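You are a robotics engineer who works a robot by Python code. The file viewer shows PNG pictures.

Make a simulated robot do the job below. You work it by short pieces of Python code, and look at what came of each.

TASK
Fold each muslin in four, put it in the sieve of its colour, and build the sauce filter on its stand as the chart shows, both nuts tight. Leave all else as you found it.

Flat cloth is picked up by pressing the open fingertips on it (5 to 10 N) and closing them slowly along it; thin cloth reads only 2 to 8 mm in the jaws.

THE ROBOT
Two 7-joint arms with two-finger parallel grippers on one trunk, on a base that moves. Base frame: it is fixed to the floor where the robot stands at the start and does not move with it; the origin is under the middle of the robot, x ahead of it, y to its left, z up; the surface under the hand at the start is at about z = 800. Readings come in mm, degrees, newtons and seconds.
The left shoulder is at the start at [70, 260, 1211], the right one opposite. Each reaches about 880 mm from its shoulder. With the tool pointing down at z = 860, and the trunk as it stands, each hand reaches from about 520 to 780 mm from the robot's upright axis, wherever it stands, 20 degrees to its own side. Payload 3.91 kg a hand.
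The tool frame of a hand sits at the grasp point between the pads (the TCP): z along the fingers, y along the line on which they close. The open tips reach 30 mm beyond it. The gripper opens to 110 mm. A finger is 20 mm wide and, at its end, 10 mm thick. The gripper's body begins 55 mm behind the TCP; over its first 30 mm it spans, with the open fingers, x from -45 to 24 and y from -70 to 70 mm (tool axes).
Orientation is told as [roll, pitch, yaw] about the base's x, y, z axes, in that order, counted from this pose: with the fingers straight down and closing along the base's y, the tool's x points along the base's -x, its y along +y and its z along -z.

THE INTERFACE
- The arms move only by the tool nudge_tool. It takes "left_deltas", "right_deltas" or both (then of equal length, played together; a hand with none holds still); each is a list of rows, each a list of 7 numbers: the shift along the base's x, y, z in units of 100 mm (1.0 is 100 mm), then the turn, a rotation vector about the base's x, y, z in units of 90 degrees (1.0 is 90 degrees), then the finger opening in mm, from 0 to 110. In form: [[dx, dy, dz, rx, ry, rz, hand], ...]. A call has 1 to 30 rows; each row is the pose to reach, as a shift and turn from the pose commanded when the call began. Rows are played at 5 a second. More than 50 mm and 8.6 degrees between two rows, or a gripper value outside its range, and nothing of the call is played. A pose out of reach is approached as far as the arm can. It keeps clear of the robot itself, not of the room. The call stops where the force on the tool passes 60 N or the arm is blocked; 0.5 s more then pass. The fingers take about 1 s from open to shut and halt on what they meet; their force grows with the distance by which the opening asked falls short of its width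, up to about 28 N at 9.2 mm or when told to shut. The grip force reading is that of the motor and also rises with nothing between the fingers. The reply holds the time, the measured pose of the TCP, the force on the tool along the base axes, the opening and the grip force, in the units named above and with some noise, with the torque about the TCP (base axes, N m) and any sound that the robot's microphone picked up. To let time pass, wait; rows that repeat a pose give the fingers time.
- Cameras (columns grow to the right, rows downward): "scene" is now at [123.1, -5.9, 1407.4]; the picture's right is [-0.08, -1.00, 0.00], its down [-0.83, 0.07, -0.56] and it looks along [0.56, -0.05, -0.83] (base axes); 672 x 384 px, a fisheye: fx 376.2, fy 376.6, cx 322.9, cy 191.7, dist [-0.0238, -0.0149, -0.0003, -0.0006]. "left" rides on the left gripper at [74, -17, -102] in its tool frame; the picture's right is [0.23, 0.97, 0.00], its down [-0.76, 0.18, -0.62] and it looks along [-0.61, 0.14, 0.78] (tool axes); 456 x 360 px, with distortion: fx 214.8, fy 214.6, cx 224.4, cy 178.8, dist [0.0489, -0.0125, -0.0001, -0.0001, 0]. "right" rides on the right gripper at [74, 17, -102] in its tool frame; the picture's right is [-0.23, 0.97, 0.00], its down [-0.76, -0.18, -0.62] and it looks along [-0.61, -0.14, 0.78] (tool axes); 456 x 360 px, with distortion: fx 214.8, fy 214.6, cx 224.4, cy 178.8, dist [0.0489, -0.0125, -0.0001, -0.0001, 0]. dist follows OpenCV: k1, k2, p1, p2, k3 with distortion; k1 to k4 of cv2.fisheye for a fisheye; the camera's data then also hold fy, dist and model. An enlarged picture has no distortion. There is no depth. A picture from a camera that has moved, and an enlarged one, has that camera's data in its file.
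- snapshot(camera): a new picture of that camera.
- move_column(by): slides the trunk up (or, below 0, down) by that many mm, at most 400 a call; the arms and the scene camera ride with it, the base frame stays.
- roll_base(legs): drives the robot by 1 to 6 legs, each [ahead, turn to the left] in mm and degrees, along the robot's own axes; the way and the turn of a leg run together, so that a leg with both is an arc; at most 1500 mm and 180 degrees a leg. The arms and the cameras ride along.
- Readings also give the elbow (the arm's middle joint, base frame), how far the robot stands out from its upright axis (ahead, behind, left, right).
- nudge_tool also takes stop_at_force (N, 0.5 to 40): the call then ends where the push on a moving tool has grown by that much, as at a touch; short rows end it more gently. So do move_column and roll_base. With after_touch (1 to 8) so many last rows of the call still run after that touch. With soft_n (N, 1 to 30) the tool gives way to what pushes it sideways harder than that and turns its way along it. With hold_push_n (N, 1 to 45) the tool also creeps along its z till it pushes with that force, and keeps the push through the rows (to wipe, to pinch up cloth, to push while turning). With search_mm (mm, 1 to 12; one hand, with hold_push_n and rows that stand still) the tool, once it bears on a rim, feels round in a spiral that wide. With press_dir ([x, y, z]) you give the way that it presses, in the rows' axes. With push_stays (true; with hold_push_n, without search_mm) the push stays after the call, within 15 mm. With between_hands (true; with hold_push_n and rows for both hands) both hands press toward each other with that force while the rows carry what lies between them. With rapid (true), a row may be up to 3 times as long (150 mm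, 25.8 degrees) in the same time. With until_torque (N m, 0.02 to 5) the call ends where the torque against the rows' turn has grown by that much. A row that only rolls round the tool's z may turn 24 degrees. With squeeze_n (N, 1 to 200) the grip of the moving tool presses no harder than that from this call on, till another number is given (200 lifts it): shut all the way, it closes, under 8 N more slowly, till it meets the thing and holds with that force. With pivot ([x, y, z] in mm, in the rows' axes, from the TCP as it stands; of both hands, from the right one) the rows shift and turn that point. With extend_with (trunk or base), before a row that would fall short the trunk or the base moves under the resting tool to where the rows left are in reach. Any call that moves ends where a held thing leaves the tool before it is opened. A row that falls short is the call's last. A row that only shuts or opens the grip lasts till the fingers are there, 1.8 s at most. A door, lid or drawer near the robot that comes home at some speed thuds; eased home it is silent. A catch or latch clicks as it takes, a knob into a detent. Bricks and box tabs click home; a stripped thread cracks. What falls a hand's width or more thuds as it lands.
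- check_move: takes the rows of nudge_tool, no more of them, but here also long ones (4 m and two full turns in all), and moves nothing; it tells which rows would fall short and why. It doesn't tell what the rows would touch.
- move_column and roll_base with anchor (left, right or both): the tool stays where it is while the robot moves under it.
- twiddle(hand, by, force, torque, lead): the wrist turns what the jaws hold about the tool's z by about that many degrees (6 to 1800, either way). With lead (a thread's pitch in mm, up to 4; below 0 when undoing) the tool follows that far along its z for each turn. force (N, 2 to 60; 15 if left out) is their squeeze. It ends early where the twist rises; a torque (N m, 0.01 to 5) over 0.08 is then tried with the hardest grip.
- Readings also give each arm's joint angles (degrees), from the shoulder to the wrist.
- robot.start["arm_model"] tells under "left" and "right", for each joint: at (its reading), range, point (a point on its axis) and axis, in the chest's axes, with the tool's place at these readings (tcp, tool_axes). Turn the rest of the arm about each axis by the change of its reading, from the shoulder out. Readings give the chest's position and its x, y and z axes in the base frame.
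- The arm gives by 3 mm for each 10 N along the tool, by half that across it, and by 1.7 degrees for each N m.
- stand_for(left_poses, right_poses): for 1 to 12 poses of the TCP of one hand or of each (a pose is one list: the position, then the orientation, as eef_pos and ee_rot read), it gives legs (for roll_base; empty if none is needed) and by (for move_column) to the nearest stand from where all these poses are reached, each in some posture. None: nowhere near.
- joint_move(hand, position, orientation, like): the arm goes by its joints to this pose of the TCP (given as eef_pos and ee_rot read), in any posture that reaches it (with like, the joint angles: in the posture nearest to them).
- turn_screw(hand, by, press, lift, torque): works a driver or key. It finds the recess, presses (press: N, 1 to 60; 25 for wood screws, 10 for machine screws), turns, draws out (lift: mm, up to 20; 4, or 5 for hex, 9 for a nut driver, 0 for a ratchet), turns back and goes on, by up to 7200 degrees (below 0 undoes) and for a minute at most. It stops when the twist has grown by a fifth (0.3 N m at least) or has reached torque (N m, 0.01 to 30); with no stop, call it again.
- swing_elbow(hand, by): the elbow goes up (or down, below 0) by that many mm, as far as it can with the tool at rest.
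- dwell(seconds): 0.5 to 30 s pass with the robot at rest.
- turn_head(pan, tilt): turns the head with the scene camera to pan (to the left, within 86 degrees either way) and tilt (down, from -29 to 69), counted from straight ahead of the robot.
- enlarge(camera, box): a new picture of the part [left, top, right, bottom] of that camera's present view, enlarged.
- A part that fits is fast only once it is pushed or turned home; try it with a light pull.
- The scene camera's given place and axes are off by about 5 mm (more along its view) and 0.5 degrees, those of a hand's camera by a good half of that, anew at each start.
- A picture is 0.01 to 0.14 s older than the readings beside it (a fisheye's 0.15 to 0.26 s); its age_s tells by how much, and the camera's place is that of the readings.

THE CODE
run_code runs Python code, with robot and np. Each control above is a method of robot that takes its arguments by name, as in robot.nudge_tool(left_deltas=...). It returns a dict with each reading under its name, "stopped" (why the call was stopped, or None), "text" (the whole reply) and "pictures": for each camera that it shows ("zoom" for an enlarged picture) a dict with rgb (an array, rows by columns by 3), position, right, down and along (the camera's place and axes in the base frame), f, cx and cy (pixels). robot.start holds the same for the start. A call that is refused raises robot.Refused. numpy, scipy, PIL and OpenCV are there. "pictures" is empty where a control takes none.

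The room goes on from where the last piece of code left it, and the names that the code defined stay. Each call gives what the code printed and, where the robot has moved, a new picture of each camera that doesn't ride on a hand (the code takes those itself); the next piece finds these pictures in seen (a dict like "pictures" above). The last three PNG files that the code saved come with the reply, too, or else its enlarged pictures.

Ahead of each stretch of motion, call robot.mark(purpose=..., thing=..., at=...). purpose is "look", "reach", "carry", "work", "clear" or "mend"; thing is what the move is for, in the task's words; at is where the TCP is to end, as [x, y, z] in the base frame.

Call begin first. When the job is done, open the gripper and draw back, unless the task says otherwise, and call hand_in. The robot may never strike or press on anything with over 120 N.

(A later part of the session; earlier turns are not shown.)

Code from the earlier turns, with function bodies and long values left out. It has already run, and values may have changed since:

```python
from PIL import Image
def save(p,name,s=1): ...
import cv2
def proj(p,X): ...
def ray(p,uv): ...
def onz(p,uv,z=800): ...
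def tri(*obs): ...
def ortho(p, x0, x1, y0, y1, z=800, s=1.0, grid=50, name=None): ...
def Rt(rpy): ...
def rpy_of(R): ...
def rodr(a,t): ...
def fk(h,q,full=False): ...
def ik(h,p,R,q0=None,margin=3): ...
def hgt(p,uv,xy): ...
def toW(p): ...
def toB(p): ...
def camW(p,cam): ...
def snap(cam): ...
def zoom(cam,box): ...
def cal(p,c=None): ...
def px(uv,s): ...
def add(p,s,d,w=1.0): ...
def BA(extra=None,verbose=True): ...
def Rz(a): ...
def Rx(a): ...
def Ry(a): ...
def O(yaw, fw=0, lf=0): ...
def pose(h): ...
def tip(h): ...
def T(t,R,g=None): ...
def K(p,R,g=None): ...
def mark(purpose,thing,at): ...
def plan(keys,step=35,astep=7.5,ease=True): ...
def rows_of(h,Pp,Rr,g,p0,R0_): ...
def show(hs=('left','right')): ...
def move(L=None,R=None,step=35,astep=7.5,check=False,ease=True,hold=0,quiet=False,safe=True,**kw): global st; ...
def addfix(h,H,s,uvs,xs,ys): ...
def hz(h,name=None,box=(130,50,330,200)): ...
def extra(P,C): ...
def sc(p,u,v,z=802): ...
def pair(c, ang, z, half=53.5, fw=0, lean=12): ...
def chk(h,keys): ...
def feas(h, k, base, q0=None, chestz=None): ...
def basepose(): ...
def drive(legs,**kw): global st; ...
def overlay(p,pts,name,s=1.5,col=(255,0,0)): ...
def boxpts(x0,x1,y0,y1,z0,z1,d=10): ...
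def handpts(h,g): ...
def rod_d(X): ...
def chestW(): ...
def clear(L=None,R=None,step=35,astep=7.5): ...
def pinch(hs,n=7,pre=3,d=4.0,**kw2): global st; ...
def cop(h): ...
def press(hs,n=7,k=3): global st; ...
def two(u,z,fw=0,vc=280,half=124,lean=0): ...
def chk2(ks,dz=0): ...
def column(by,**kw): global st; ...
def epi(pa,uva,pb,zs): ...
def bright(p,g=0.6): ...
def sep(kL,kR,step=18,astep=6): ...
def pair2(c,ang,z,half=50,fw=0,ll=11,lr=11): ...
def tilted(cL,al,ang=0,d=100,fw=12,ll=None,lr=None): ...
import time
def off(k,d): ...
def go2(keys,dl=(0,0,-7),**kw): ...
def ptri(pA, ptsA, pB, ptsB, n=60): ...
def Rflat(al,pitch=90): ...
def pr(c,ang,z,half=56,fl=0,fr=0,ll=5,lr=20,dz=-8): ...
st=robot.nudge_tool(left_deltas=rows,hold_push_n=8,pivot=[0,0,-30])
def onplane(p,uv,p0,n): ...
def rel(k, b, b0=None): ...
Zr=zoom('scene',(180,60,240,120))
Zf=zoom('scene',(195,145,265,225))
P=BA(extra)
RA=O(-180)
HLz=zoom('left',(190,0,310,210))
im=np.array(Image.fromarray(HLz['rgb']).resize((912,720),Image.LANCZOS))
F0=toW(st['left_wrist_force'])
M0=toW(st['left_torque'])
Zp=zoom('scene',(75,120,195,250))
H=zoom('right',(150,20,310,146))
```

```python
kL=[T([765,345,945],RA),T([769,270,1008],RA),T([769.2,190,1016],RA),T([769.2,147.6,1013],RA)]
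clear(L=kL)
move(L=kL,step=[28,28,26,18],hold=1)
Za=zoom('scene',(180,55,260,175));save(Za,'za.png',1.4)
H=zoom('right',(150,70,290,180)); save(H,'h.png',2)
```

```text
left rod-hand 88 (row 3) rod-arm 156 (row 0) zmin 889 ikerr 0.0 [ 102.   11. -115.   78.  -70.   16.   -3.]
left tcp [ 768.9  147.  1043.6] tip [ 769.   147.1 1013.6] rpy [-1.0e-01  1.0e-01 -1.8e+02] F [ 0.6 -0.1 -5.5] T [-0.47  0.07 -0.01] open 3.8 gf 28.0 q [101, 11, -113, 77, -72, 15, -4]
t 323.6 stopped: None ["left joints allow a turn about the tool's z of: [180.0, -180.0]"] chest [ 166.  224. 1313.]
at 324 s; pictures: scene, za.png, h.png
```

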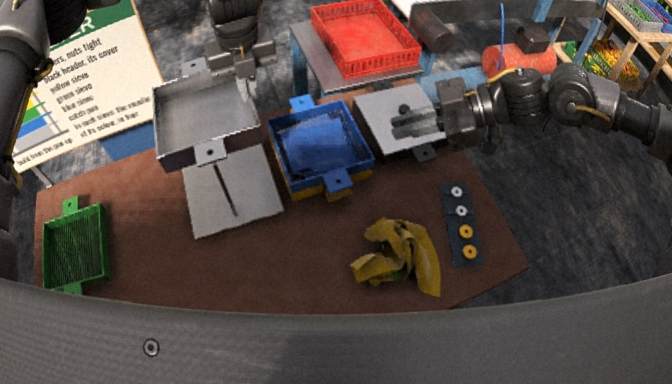

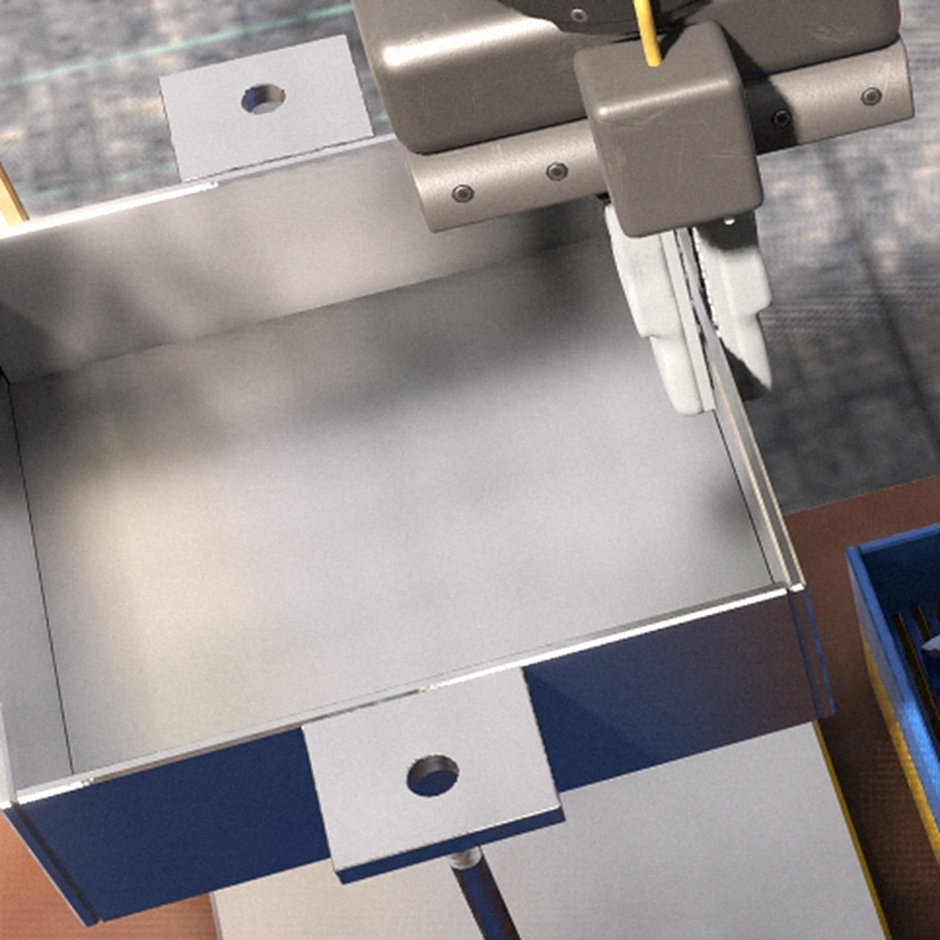

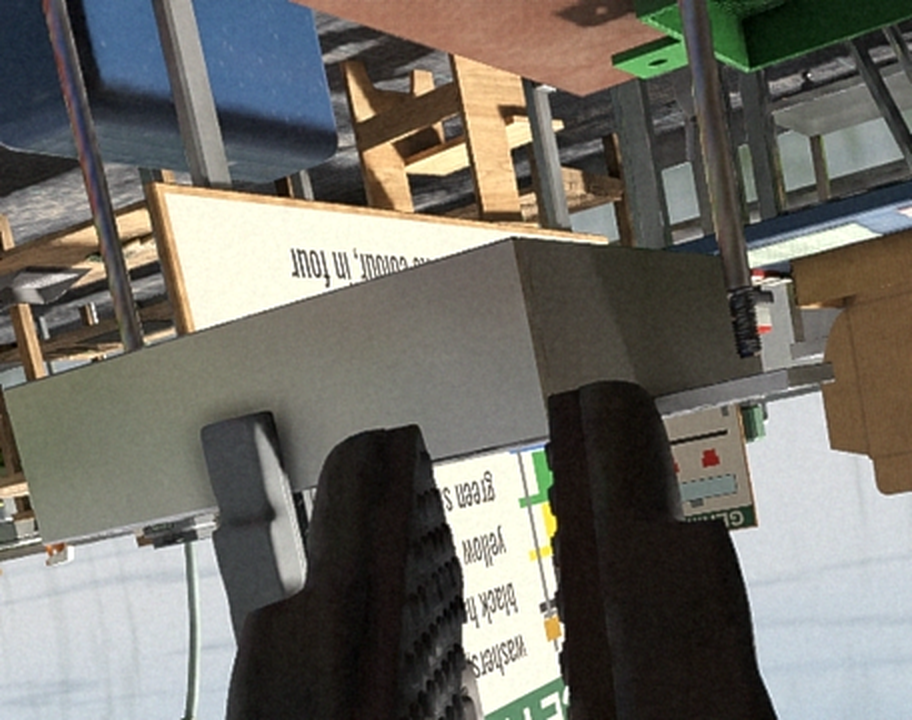

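```python
RT=[onz(cal(Zf),px((293,198),1.4),1025),onz(cal(Zr),(221,186),1025)]
print(RT)
for z in (1036.5,1037.5,1038.5):
    print(z,(onz(cal(Za),px((433,775),1.4),z)-RT[0]).round(1),(onz(cal(Za),px((264,99),1.4),z)-RT[1]).round(1))
print(tri((cal(Za),px((561,806),1.4)),(cal(H),px((789,386),2))))
```

```text
[array([ 652.17978223,  238.35236938, 1025.        ]), array([ 883.61602976,  238.00691831, 1025.        ])]
1036.5 [-0.6 -1.3 11.5] [ 0.2 -1.1 11.5]
1037.5 [-1.4 -1.5 12.5] [-1.1 -1.2 12.5]
1038.5 [-2.2 -1.6 13.5] [-2.4 -1.4 13.5]
(array([ 634.1,  212.2, 1036.4]), [0.2, 0.2])
at 324 s; pictures: none, as the robot has not moved
```

```python
mark('carry','catch pan onto the stand',[769,148,868])
move(L=[T([769.3,148.5,1009],RA),T([769.3,148.5,990],RA)],step=5,ease=False,stop_at_force=5)
if not st['stopped']:
    move(L=[T([769.3,148.5,850],RA)],step=20)
    move(L=[T([769.3,148.5,835],RA)],step=3,ease=False,stop_at_force=6)
Za=zoom('scene',(170,100,300,240));save(Za,'za.png',1.4)
```

```text
left tcp [ 768.8  149.  1020.3] tip [768.8 149.1 990.3] rpy [-1.0e-01  1.0e-01 -1.8e+02] F [ 0.6  0.1 -5.7] T [-0.51  0.07  0.01] open 3.8 gf 28.0 q [99, 11, -114, 77, -70, 13, -4]
t 325.0 stopped: None ["left joints allow a turn about the tool's z of: [180.0, -180.0]"] chest [ 167.  225. 1313.]
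left tcp [769.4 148.7 879.2] tip [769.3 148.5 849.2] rpy [  0.3  -0.2 179.9] F [ 0.4  0.  -5.6] T [-0.49  0.04  0.01] open 3.8 gf 28.2 q [84, 7, -120, 64, -60, 8, -10]
t 327.2 stopped: None ["left joints allow a turn about the tool's z of: [180.0, -200.0]"] chest [ 166.  225. 1310.]
left tcp [768.8 148.  868.2] tip [768.8 148.1 838.2] rpy [ -0.2   0.  179.9] F [ 0.9 -0.3 -0.3] T [-0.27 -0.01  0.01] open 3.8 gf 27.7 q [83, 6, -121, 62, -59, 8, -10]
t 328.7 stopped: None ["left joints allow a turn about the tool's z of: [180.0, -200.0]"] chest [ 166.  225. 1311.]
at 329 s; pictures: scene, za.png
```

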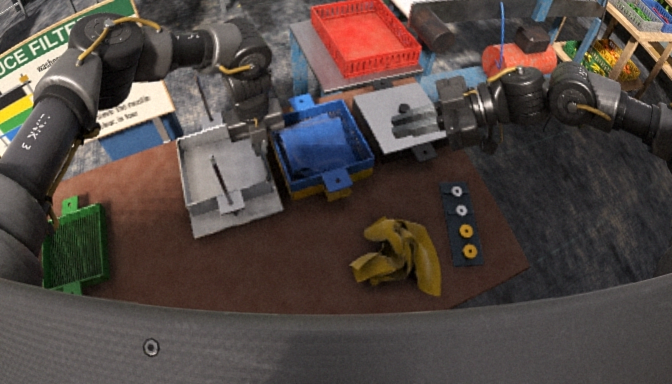

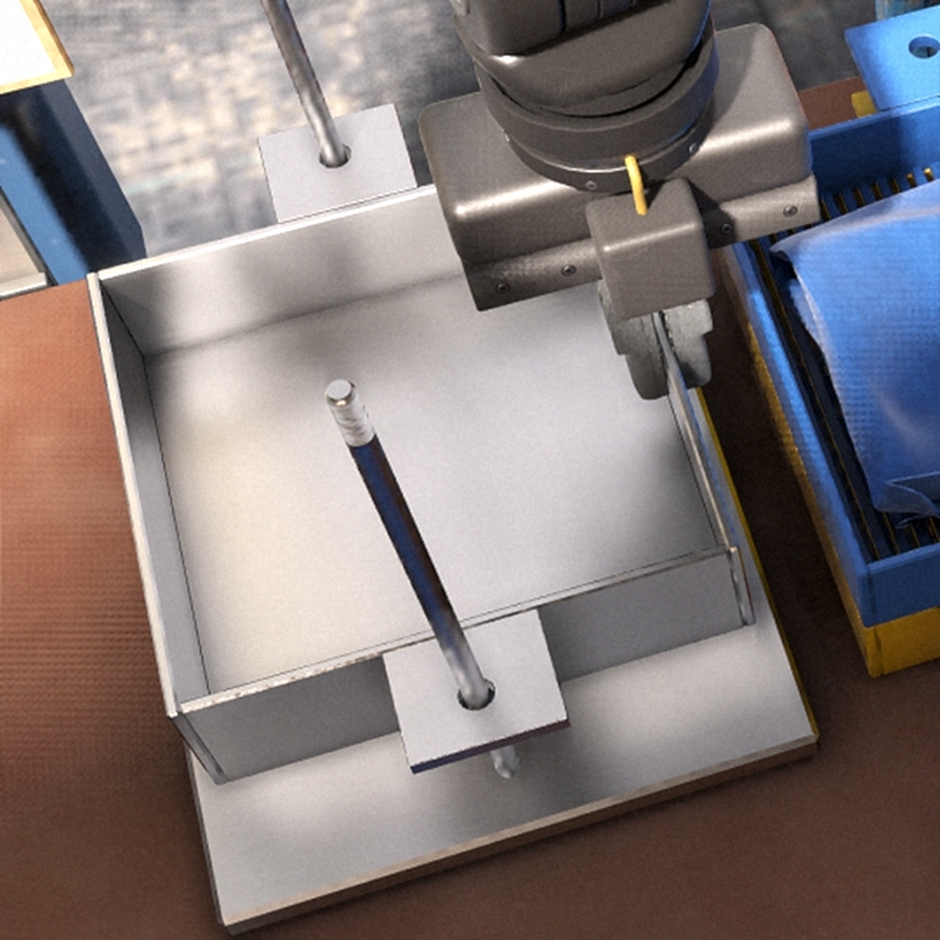

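```python
RB=O(-179.5)
kk=[T([769,148,900],RA),T([743,-66.5,900],RB),T([743,-66.5,846],RB),T([743,-66.5,920],RB),T([768,60,1018],RA),T([768,148,1018],RA),T([768,148,875],RA)]
print(chk('left',kk));clear(L=kk)
XR=handpts('right',12)@pose('right')[1].T+pose('right')[0]
for k in kk:
    XL=handpts('left',20)@k[1].T+k[0];print(round(np.linalg.norm(XL[:,None]-XR[None],axis=2).min()),end=' ')
Zb=zoom('scene',(260,85,390,215));ortho(cal(Zb),630,860,-90,140,850,4,name='o.png')
```

```text
left hand would fall short: row 2, 3, 4, 5 (row 2: joint 2, 3 at its end (1 is at the shoulder); short by 54.0 mm and 0.0 degrees; another posture of the arm reaches the last pose; with extend_with the robot looks for a place from which the rows are in reach)
left rod-hand 47 (row 1) rod-arm 118 (row 25) zmin 846 ikerr 51.4 [  96.    2. -143.   73.  -40.   19.    7.]
189 73 75 75 147 195 190
at 329 s; pictures: scene, o.png
```

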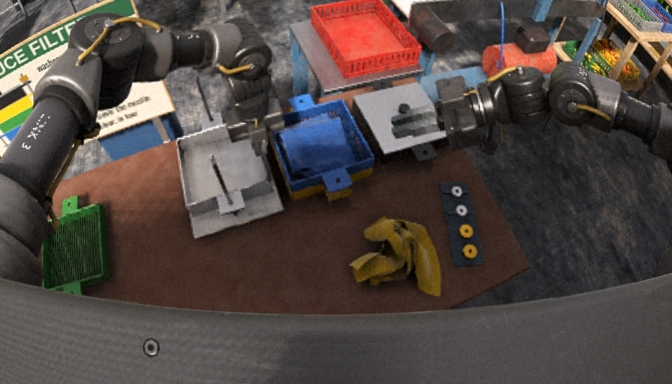

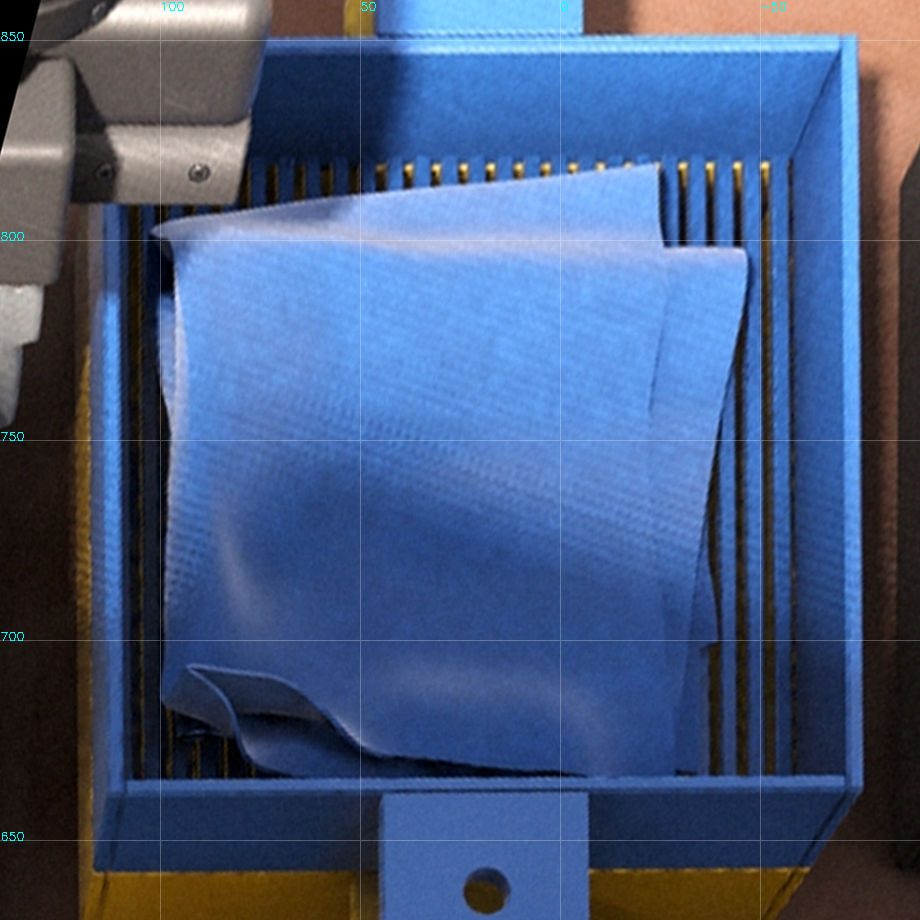

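```python
mark('clear','catch pan',[769,148,915])
move(L=[K(*pose('left'),15)],ease=False,quiet=True)
mark('reach','blue sieve',[742,111.5,880])
move(L=[T([768.8,148,872],RA,15),T([756,130,890],RB,15),T([742,111.5,880],RB,15)],step=[20,18,14])
HLz=zoom('left',(190,0,310,210))
def ovl(p,pts,name,s=2):
    im=np.array(Image.fromarray(p['rgb']).resize((int(p['rgb'].shape[1]*s),int(p['rgb'].shape[0]*s)),Image.LANCZOS))
    for a in (proj(cal(p),pts)+.5)*s-.5: cv2.circle(im,tuple(int(round(x)) for x in a),2,(255,0,0),-1)
    save(im,name)
ovl(HLz,[[u,v+(u-742)*0.008,868] for u in np.linspace(660,830,18) for v in (109.5,113.5)],'hl.png')
```

```text
left tcp [742.5 111.9 907.7] tip [742.5 112.  877.7] rpy [-2.000e-01  1.000e-01 -1.795e+02] F [ 0.4  0.1 -0.5] T [-0.02  0.06  0.01] open 14.7 gf 0.1 q [87, 4, -117, 67, -64, 7, -4]
t 331.9 stopped: None ["left joints allow a turn about the tool's z of: [180.0, -190.0]"] chest [ 166.  224. 1311.]
at 332 s; pictures: scene, hl.png
```

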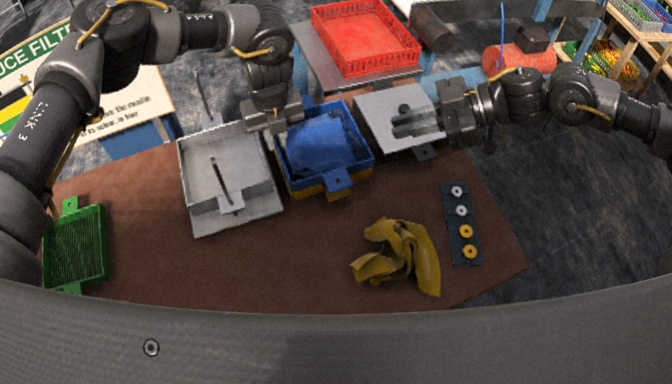

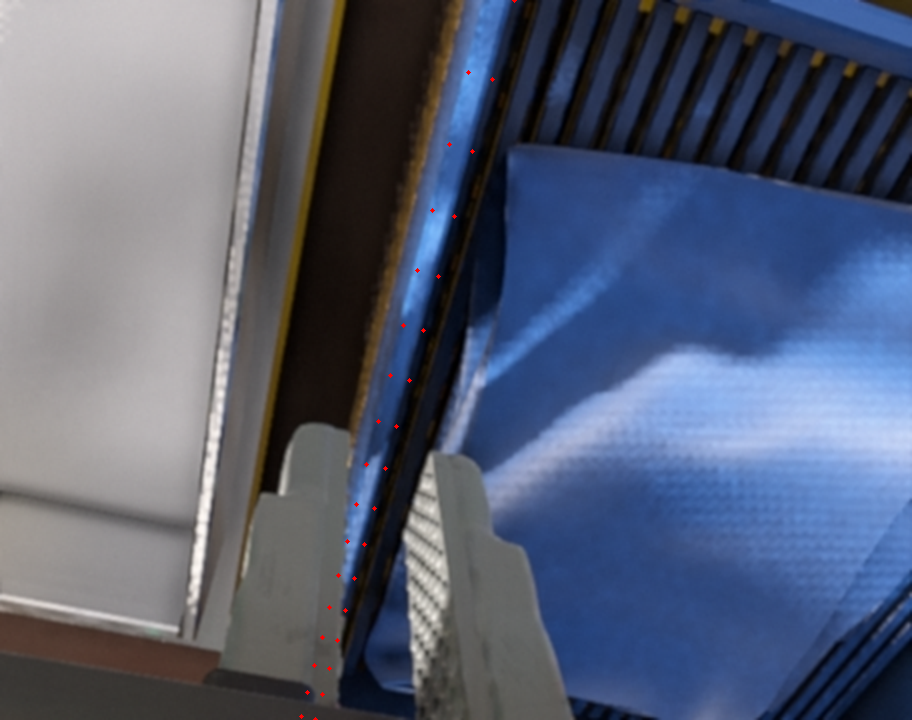

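```python
move(L=[T([742.3,112.6,850],RB,15)],step=12,quiet=True,ease=False)
move(L=[K(*pose('left'),0)],ease=False,hold=1)
F0=toW(st['left_wrist_force']);M0=toW(st['left_torque']);t0=tip('left')
mark('carry','blue sieve to the stand',[767,327,1049])
move(L=[T([744,113,880],RB),T([765,122,945],RA)],step=[15,25],hold=1)
print(toW(st['left_wrist_force'])-F0,toW(st['left_torque'])-M0)
Zp=zoom('scene',(255,45,395,185));save(Zp,'zp.png',1.4)
H=snap('right'); save(H,'h.png',2)
```

```text
left tcp [742.5 112.8 879.5] tip [742.5 112.7 849.5] rpy [ 1.000e-01 -1.000e-01 -1.792e+02] F [0.7 0.8 0. ] T [-0.02  0.08 -0.05] open 3.6 gf 28.2 q [84, 3, -118, 64, -61, 6, -5]
t 333.9 stopped: None ["left joints allow a turn about the tool's z of: [180.0, -190.0]"] chest [ 166.  225. 1311.]
left tcp [764.8 122.2 975.8] tip [764.9 122.2 945.8] rpy [1.000e-01 1.000e-01 1.798e+02] F [ 0.6  0.1 -2.6] T [0.19 0.08 0.  ] open 3.6 gf 28.2 q [94, 6, -116, 70, -67, 12, -5]
t 335.8 stopped: None ["left joints allow a turn about the tool's z of: [180.0, -180.0]"] chest [ 166.  224. 1308.]
[-0.08599292 -0.66528582 -2.6       ] [ 0.20245218 -0.00362168  0.05      ]
at 336 s; pictures: scene, zp.png, h.png
```

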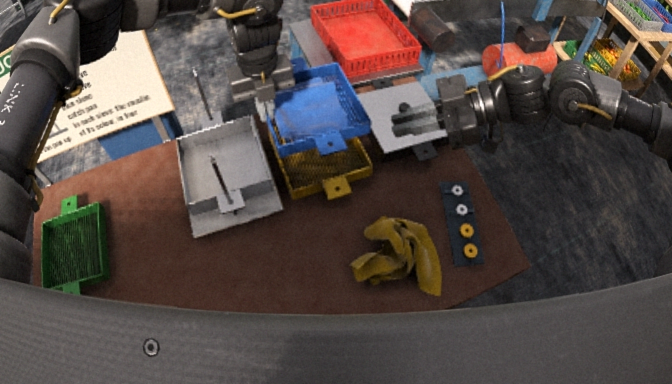

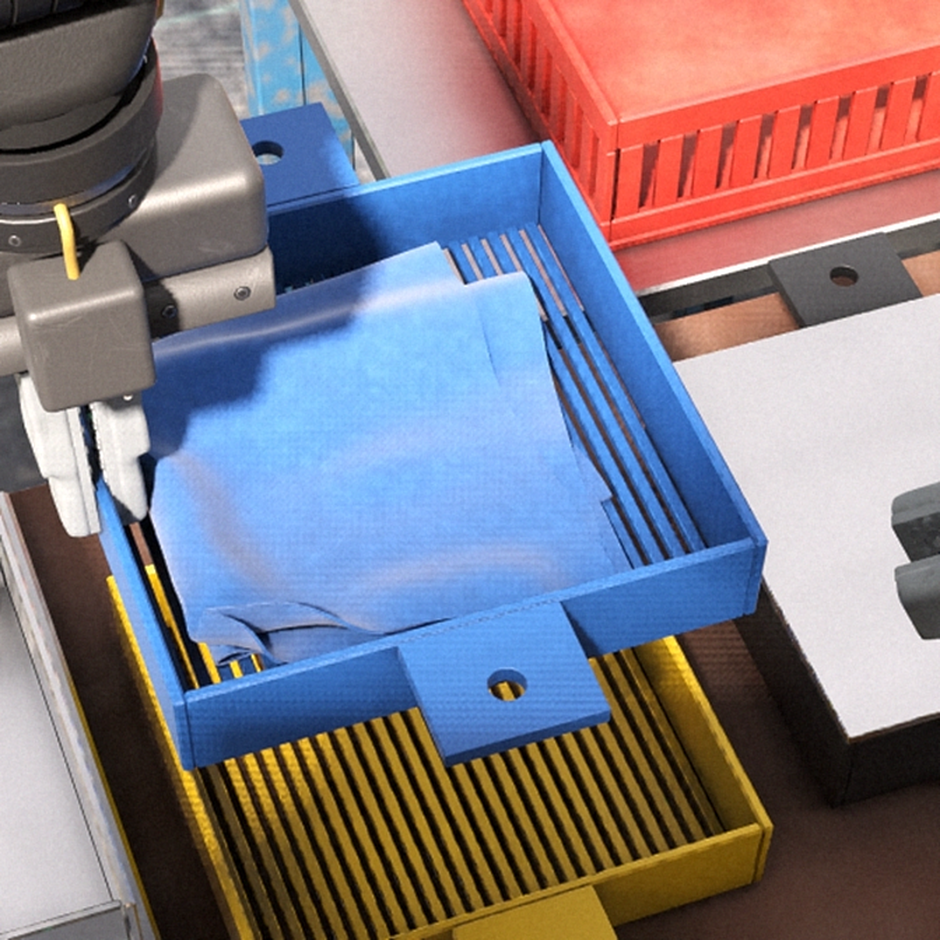

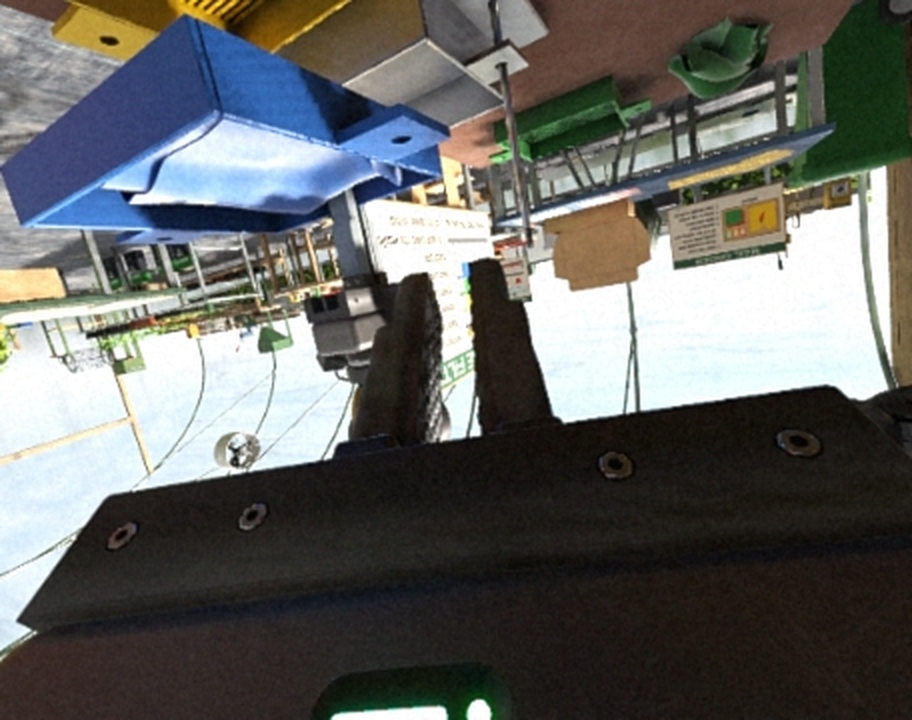

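```python
a=tri((cal(Zp),px((507,685),1.4)),(cal(H),px((402,139),2)));b=onz(cal(Zp),px((266,152),1.4),a[0][2]+0.5)
print(a,b.round(1),tri((cal(Zp),px((765,540),1.4)),(cal(H),px((220,113),2))),tri((cal(Zp),px((552,141),1.4)),(cal(H),px((24,227),2))))
mid=(a[0]+b)/2;ang=np.degrees(np.arctan2(b[1]-a[0][1],b[0]-a[0][0]));offb=tip('left')-mid;print(offb,ang)
RC=np.array([767.9,238.2,0])
RBs=Rz(-ang)@pose('left')[1];tg=RC+Rz(-ang)@offb+[0,0,1037];print(tg)
kL=[T([tg[0],150,1000],RBs),T([tg[0],240,tg[2]+6],RBs),T(tg,RBs)]
clear(L=kL)
move(L=kL,step=[26,28,22],hold=1)
Za=zoom('scene',(165,55,265,175));save(Za,'za.png',1.4)
H=zoom('right',(150,70,290,180)); save(H,'h.png',2)
```

```text
(array([647.7,  32.7, 963.4]), [0.3, 0.3]) [881.3  31.2 963.9] (array([671.1, -57.3, 964.2]), [0.7, 0.7]) (array([852.5, -59. , 964.9]), [0.7, 0.7])
[  0.40636438  90.24974925 -17.84990861] -0.37828067597107656
[ 767.71050905  328.45046518 1019.15009139]
left rod-hand 83 (row 0) rod-arm 205 (row 0) zmin 965 ikerr 0.0 [ 106.   38. -116.  101.  -72.    9.   -8.]
left tcp [ 767.6  329.4 1048.2] tip [ 767.6  329.2 1018.2] rpy [   0.2   -0.  -179.7] F [ 0.6  0.  -2.3] T [0.2  0.07 0.  ] open 3.6 gf 28.0 q [107, 37, -119, 101, -69, 10, -8]
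t 338.4 stopped: None ["left joints allow a turn about the tool's z of: [170.0, -180.0]"] chest [ 166.  225. 1311.]
at 338 s; pictures: scene, za.png, h.png
```

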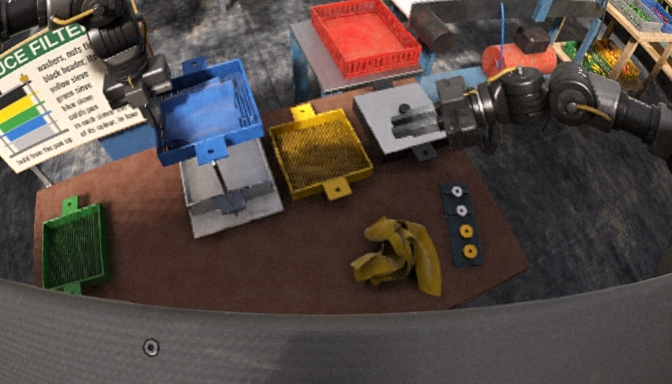

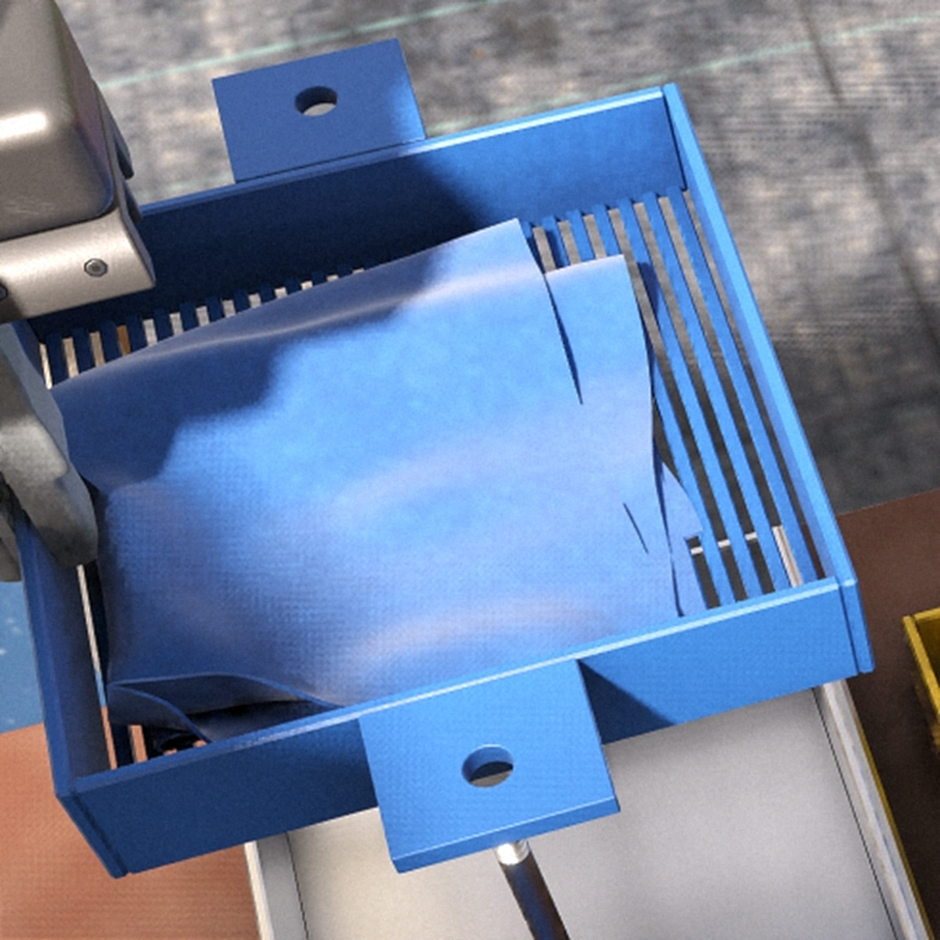

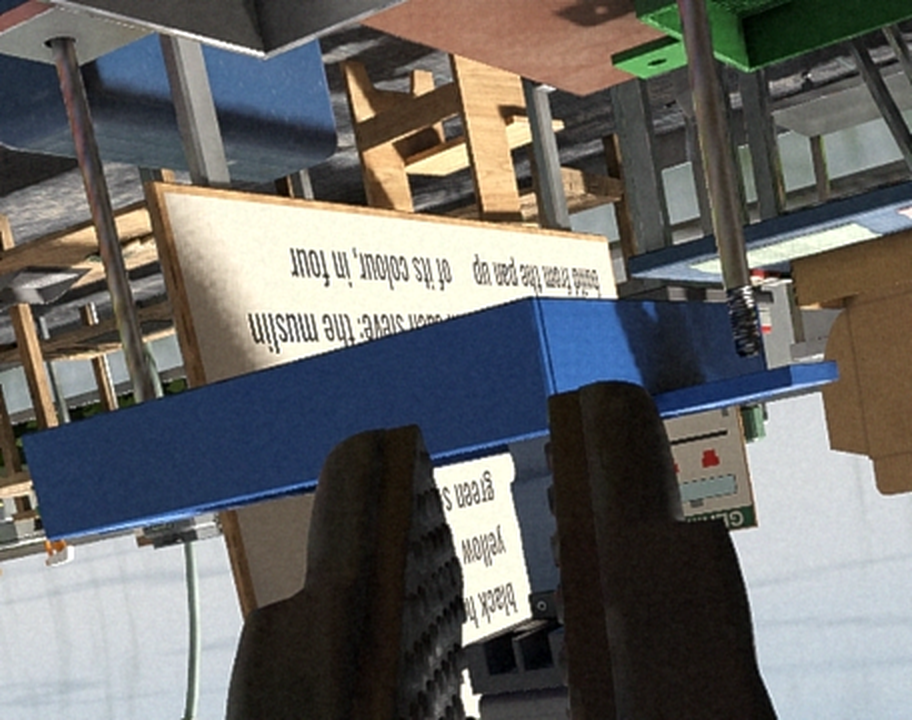

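```python
c=tri((cal(Za),px((616,796),1.4)),(cal(H),px((792,385),2)));print(c)
z=c[0][2]
e0=onz(cal(Za),px((488,765),1.4),z)-RT[0];e1=onz(cal(Za),px((316,101),1.4),z)-RT[1];print(e0.round(1),e1.round(1))
```

```text
(array([ 633.3,  210.2, 1037.1]), [0.8, 0.8])
[ 0.1 -3.2 12.1] [ 1.2 -1.8 12.1]
at 338 s; pictures: none, as the robot has not moved
```

```python
print(onz(cal(Za),px((548,925),1.4),975).round(1),(proj(cal(Za),[[RT[0][0],RT[0][1],z] for z in (1005,990,975)])+.5)*1.4-.5)
```

```text
[650.7 237.3 975. ] [[511.0512334  851.24380351]
 [527.19976716 887.01543857]
 [542.68165944 921.31035409]]
at 338 s; pictures: none, as the robot has not moved
```

```python
t=tip('left');Rn=Rz(-0.3)@pose('left')[1];xy=t[:2]+[-0.1,2.0]
mark('carry','blue sieve onto the pan',[*xy,909])
move(L=[T([*xy,1015],Rn),T([*xy,996],Rn)],step=5,ease=False,stop_at_force=5)
if not st['stopped']:
    move(L=[T([*xy,890],Rn)],step=20)
    move(L=[T([*xy,875],Rn)],step=3,ease=False,stop_at_force=5)
Za=zoom('scene',(160,100,290,240));save(Za,'za.png',1.4)
H=zoom('right',(140,0,300,126)); save(H,'h.png',2)
```

```text
left tcp [ 768.   330.6 1036.5] tip [ 768.3  330.4 1006.5] rpy [   0.3    0.6 -179.9] F [ 0.3 -0.1 -2.6] T [0.18 0.03 0.02] open 3.6 gf 28.3 q [106, 38, -119, 101, -68, 8, -8]
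t 339.9 stopped: stopped in row 5 (left hand): the force on the tool changed by as much as was asked; the commanded pose now lies on the row's line, as far along as the tool got ["left joints allow a turn about the tool's z of: [170.0, -180.0]", "stopped in row 5 (left hand): the force on the tool changed by as much as was asked; the commanded pose now lies on the row's line, as far along as the tool got"] chest [ 166.  225. 1311.]
at 340 s; pictures: scene, za.png, h.png
```

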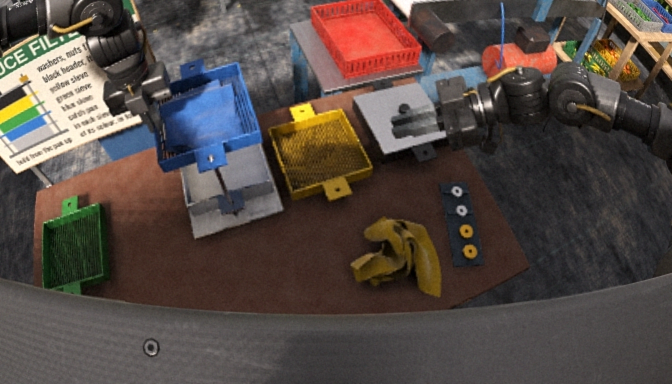

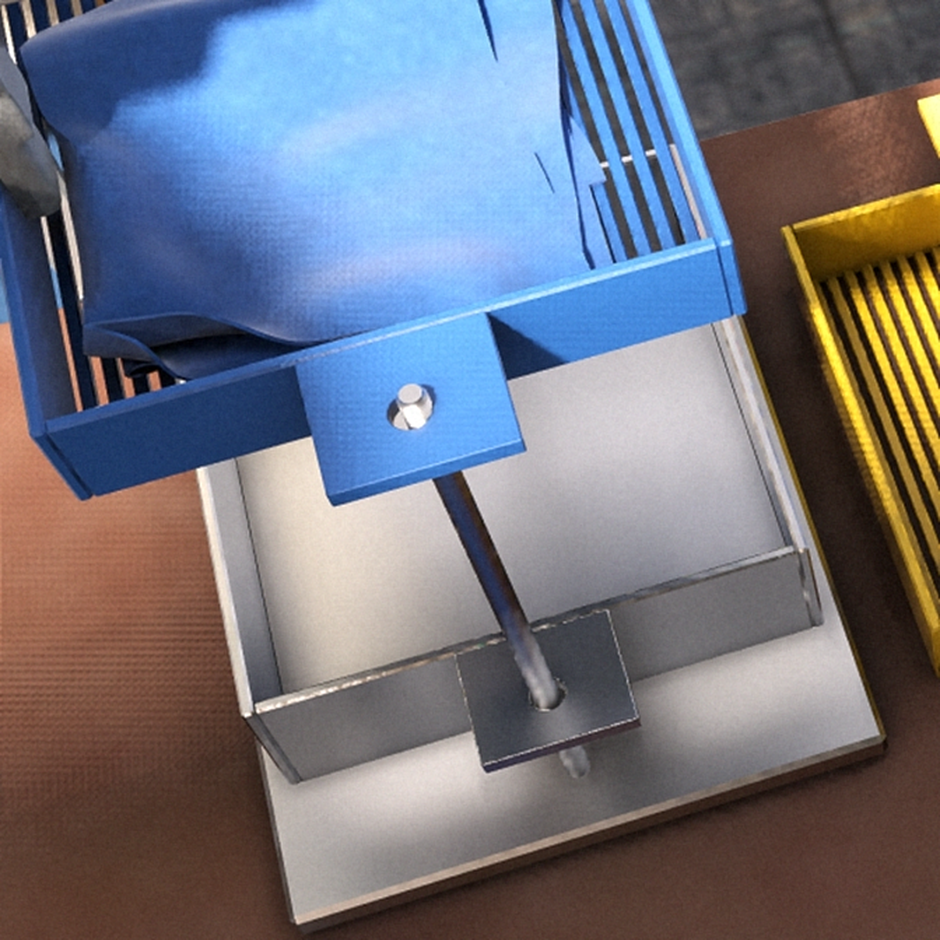

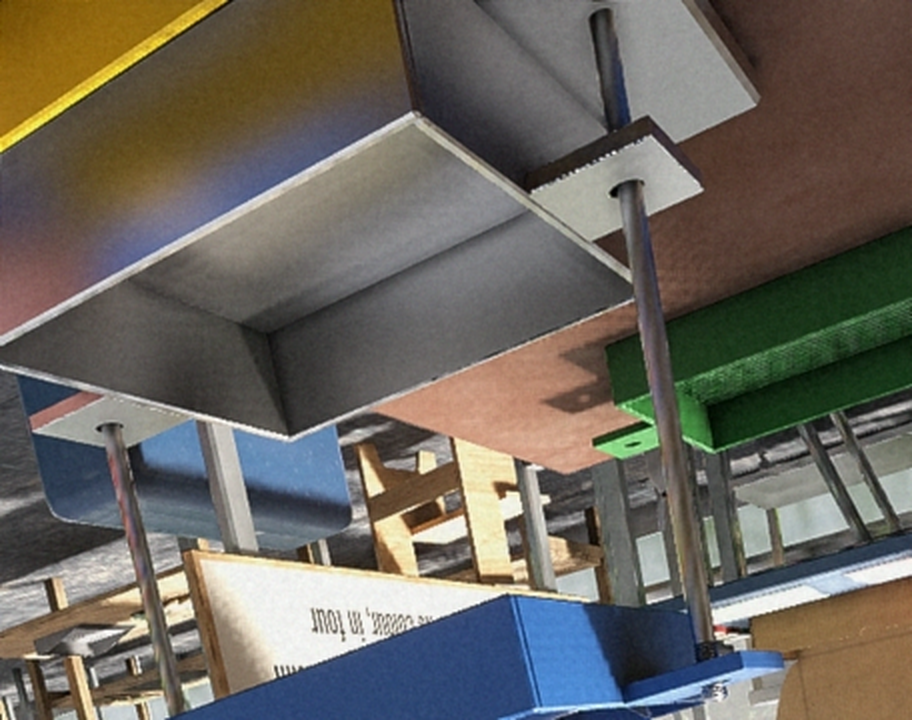

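```python
print(st['text'][:1500])
Za=zoom('scene',(170,55,250,175));save(Za,'za.png',1.4)
Z1=zoom('scene',(180,55,220,95));save(Z1,'z1.png',1)
Z2=zoom('scene',(192,138,232,178));save(Z2,'z2.png',1)
```

```text
time: 339.9
left_eef_pos: [834.0, 59.6, 1036.5]
left_ee_rot: [0.3, 0.6, 160.9]
left_wrist_force: [0.3, -0.2, -2.6]
left_torque: [0.18, -0.03, 0.02]
left_opening: 3.6
left_finger_force: 28.3
left_joint angles: [105.7, 37.6, -119.0, 101.1, -68.4, 8.0, -8.1]
left_elbow: [820.0, 285.0, 1382.0]
right_eef_pos: [522.8, -261.3, 1058.9]
right_ee_rot: [-0.2, -61.7, 48.9]
right_wrist_force: [1.2, 1.5, 1.0]
right_torque: [-0.18, 0.16, -0.02]
right_opening: 11.5
right_finger_force: 0.1
right_joint angles: [80.9, 52.6, -102.0, 110.1, -20.1, 20.5, 63.3]
right_elbow: [138.0, -465.0, 1264.0]
left joints allow a turn about the tool's z of: [170.0, -180.0]
trunk travel left (down, up): [-821.0, 119.0]
robot x, y, heading: [231.0, 158.2, -38.9]
stands out: [620.0, 280.0, 550.0, 620.0]
chest position: [230.5, 157.6, 1310.8]
chest axes: [[0.7772, -0.6293, -0.0003], [0.6293, 0.7772, 0.0001], [0.0002, -0.0002, 1.0]]
head pan, tilt: [0.0, 60.0]
stopped in row 5 (left hand): the force on the tool changed by as much as was asked; the commanded pose now lies on the row's line, as far along as the tool got
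at 340 s; pictures: za.png, z1.png, z2.png
```

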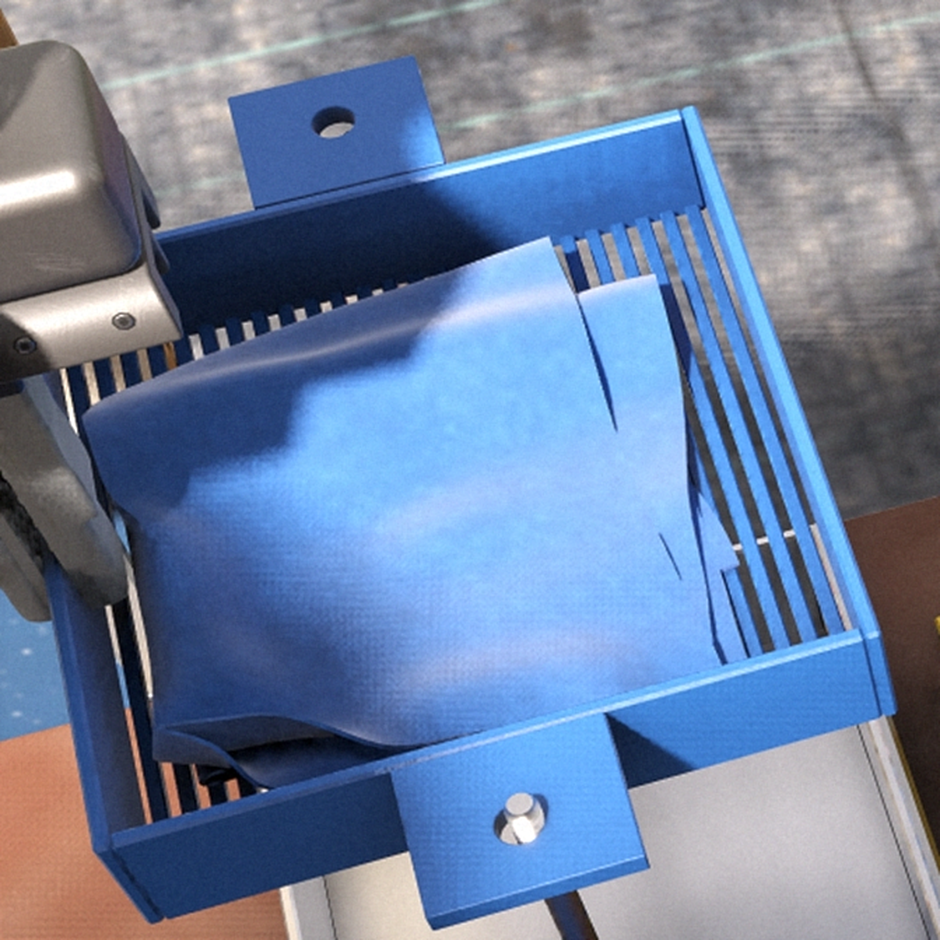

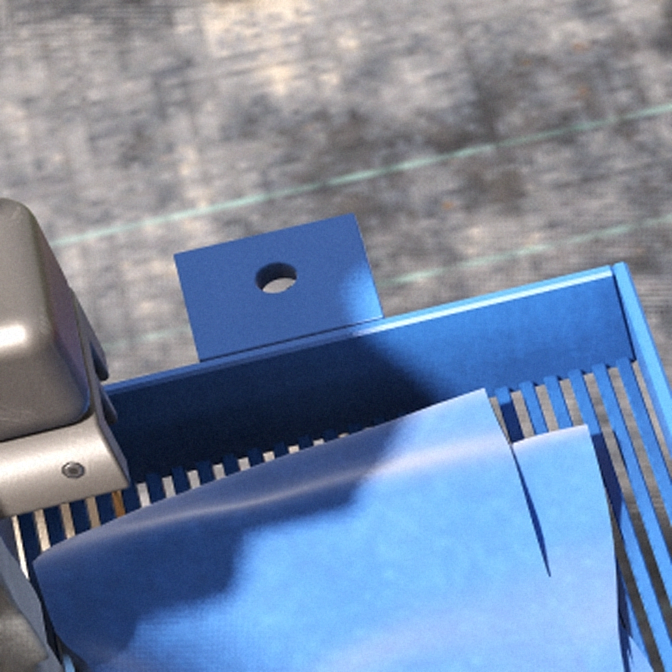

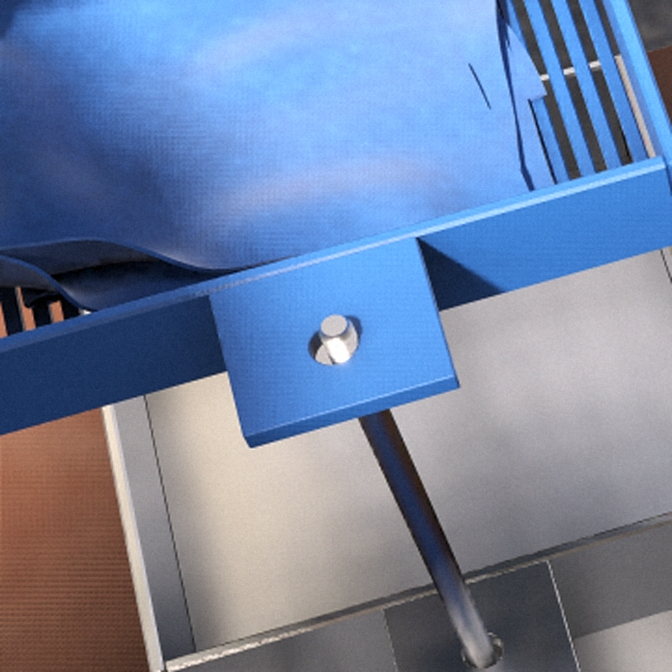

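```python
f_=tri((cal(Za),px((646,857),1.4)),(cal(H),px((740,676),2)));print(f_)
print('rod top',onz(cal(Za),px((520,805),1.4),1025).round(1),RT)
for z in (1020,1021,1022): print('front',onz(cal(Za),px((519,820),1.4),z).round(1))
for z in (1026,1028,1030,1032): print('rear',onz(cal(Za),px((334,122),1.4),z).round(1))
H=zoom('right',(140,70,290,188)); save(H,'h.png',2)
```

```text
(array([ 633.4,  214.7, 1019.4]), [1.5, 1.5])
rod top [ 651.   238.3 1025. ] [array([ 652.17978223,  238.35236938, 1025.        ]), array([ 883.61602976,  238.00691831, 1025.        ])]
front [ 650.9  239.9 1020. ]
front [ 650.1  239.8 1021. ]
front [ 649.3  239.6 1022. ]
rear [ 890.2  241.9 1026. ]
rear [ 887.6  241.7 1028. ]
rear [ 885.   241.4 1030. ]
rear [ 882.4  241.2 1032. ]
at 340 s; pictures: h.png
```

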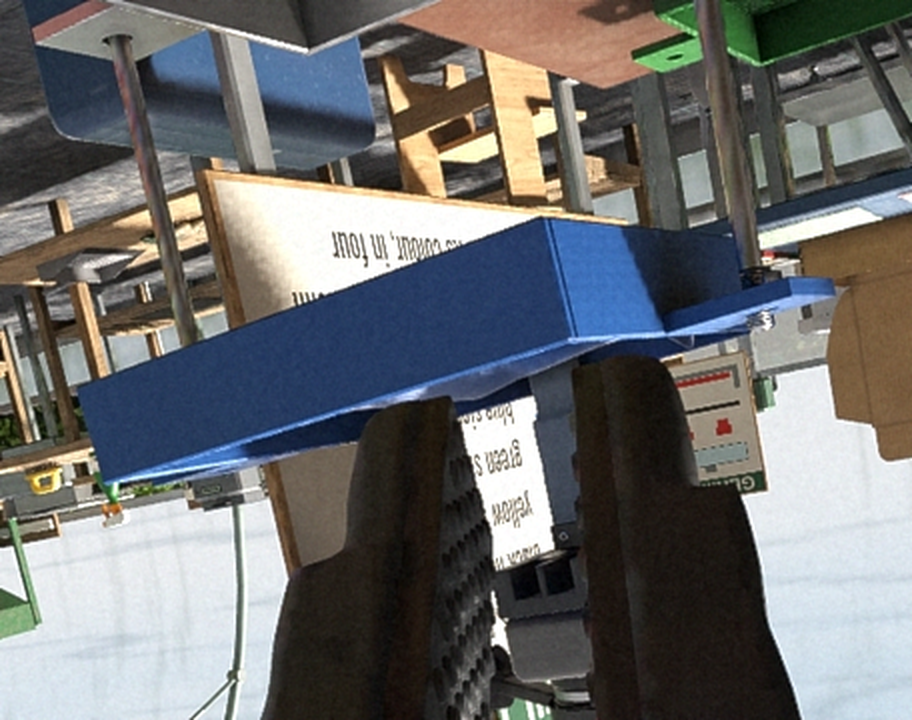

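```python
t=tip('left');R1=Rz(-0.45)@pose('left')[1];xy=t[:2]+[-0.2,-2.2];R2=Ry(2.7)@R1
mark('mend','blue sieve: rear lug onto its rod',[*xy,1026])
move(L=[T([*xy,t[2]+0.5],R1),T([*xy,t[2]-1],R2),T([*xy,993],R2)],step=3,astep=1,ease=False,stop_at_force=4)
time.sleep(.5)
Za=zoom('scene',(170,55,250,175));save(Za,'za.png',1.4)
```

```text
left tcp [ 769.   328.8 1023.3] tip [767.7 328.8 993.3] rpy [  0.   -2.6 179.5] F [ 0.6  0.1 -2.3] T [0.19 0.08 0.  ] open 3.6 gf 28.0 q [104, 36, -119, 97, -68, 11, -11]
t 341.9 stopped: None ["left joints allow a turn about the tool's z of: [170.0, -180.0]"] chest [ 166.  225. 1311.]
at 342 s; pictures: scene, za.png
```

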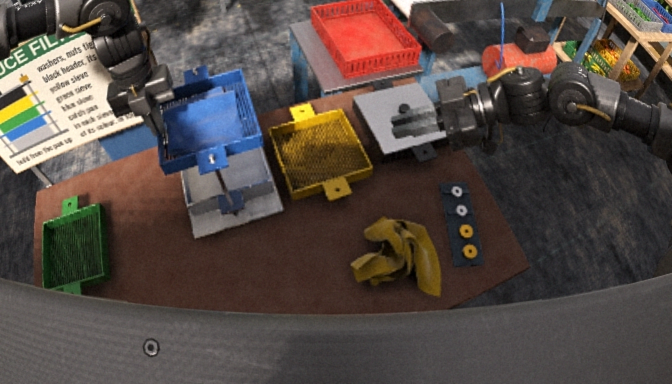

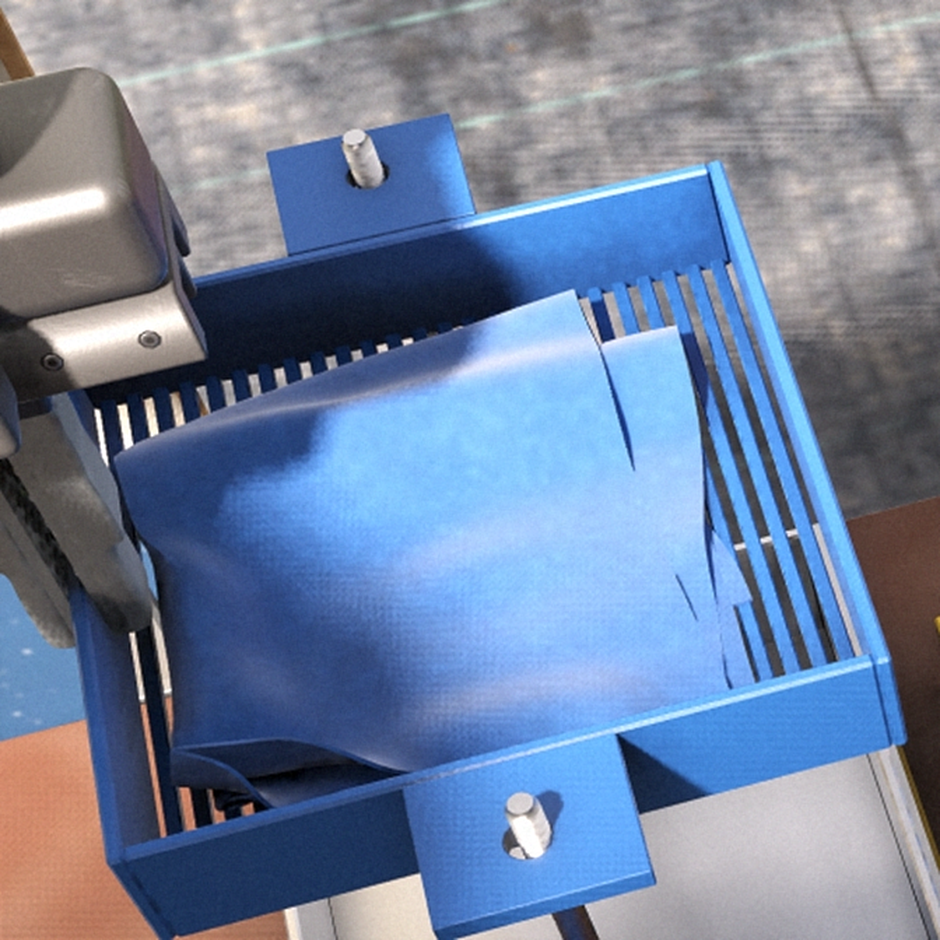

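```python
xy=xy+[0.3,-0.4]
mark('carry','blue sieve onto the pan',[*xy,908])
move(L=[T([*xy,889],R2)],step=18)
move(L=[T([*xy,874],R2)],step=3,ease=False,stop_at_force=4)
time.sleep(.5)
Za=zoom('scene',(160,100,290,240));save(Za,'za.png',1.4)
H=zoom('right',(140,0,300,126)); save(H,'h.png',2)
```

```text
left tcp [769.6 328.4 918.9] tip [768.5 328.1 888.9] rpy [  0.6  -2.1 179.5] F [ 0.4  0.  -2.5] T [0.2  0.05 0.01] open 3.6 gf 28.0 q [91, 34, -122, 90, -59, 3, -15]
t 343.8 stopped: None ["left joints allow a turn about the tool's z of: [160.0, -190.0]"] chest [ 166.  225. 1317.]
left tcp [769.2 327.1 907.8] tip [768.  326.9 877.8] rpy [  0.3  -2.3 179.6] F [ 0.3 -0.1 -1.3] T [0.16 0.11 0.01] open 3.6 gf 28.0 q [90, 33, -122, 88, -58, 3, -15]
t 345.6 stopped: stopped in row 5 (left hand): the force on the tool changed by as much as was asked; the commanded pose now lies on the row's line, as far along as the tool got ["left joints allow a turn about the tool's z of: [160.0, -190.0]", "stopped in row 5 (left hand): the force on the tool changed by as much as was asked; the commanded pose now lies on the row's line, as far along as the tool got"] chest [ 166.  225. 1317.]
at 346 s; pictures: scene, za.png, h.png
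```

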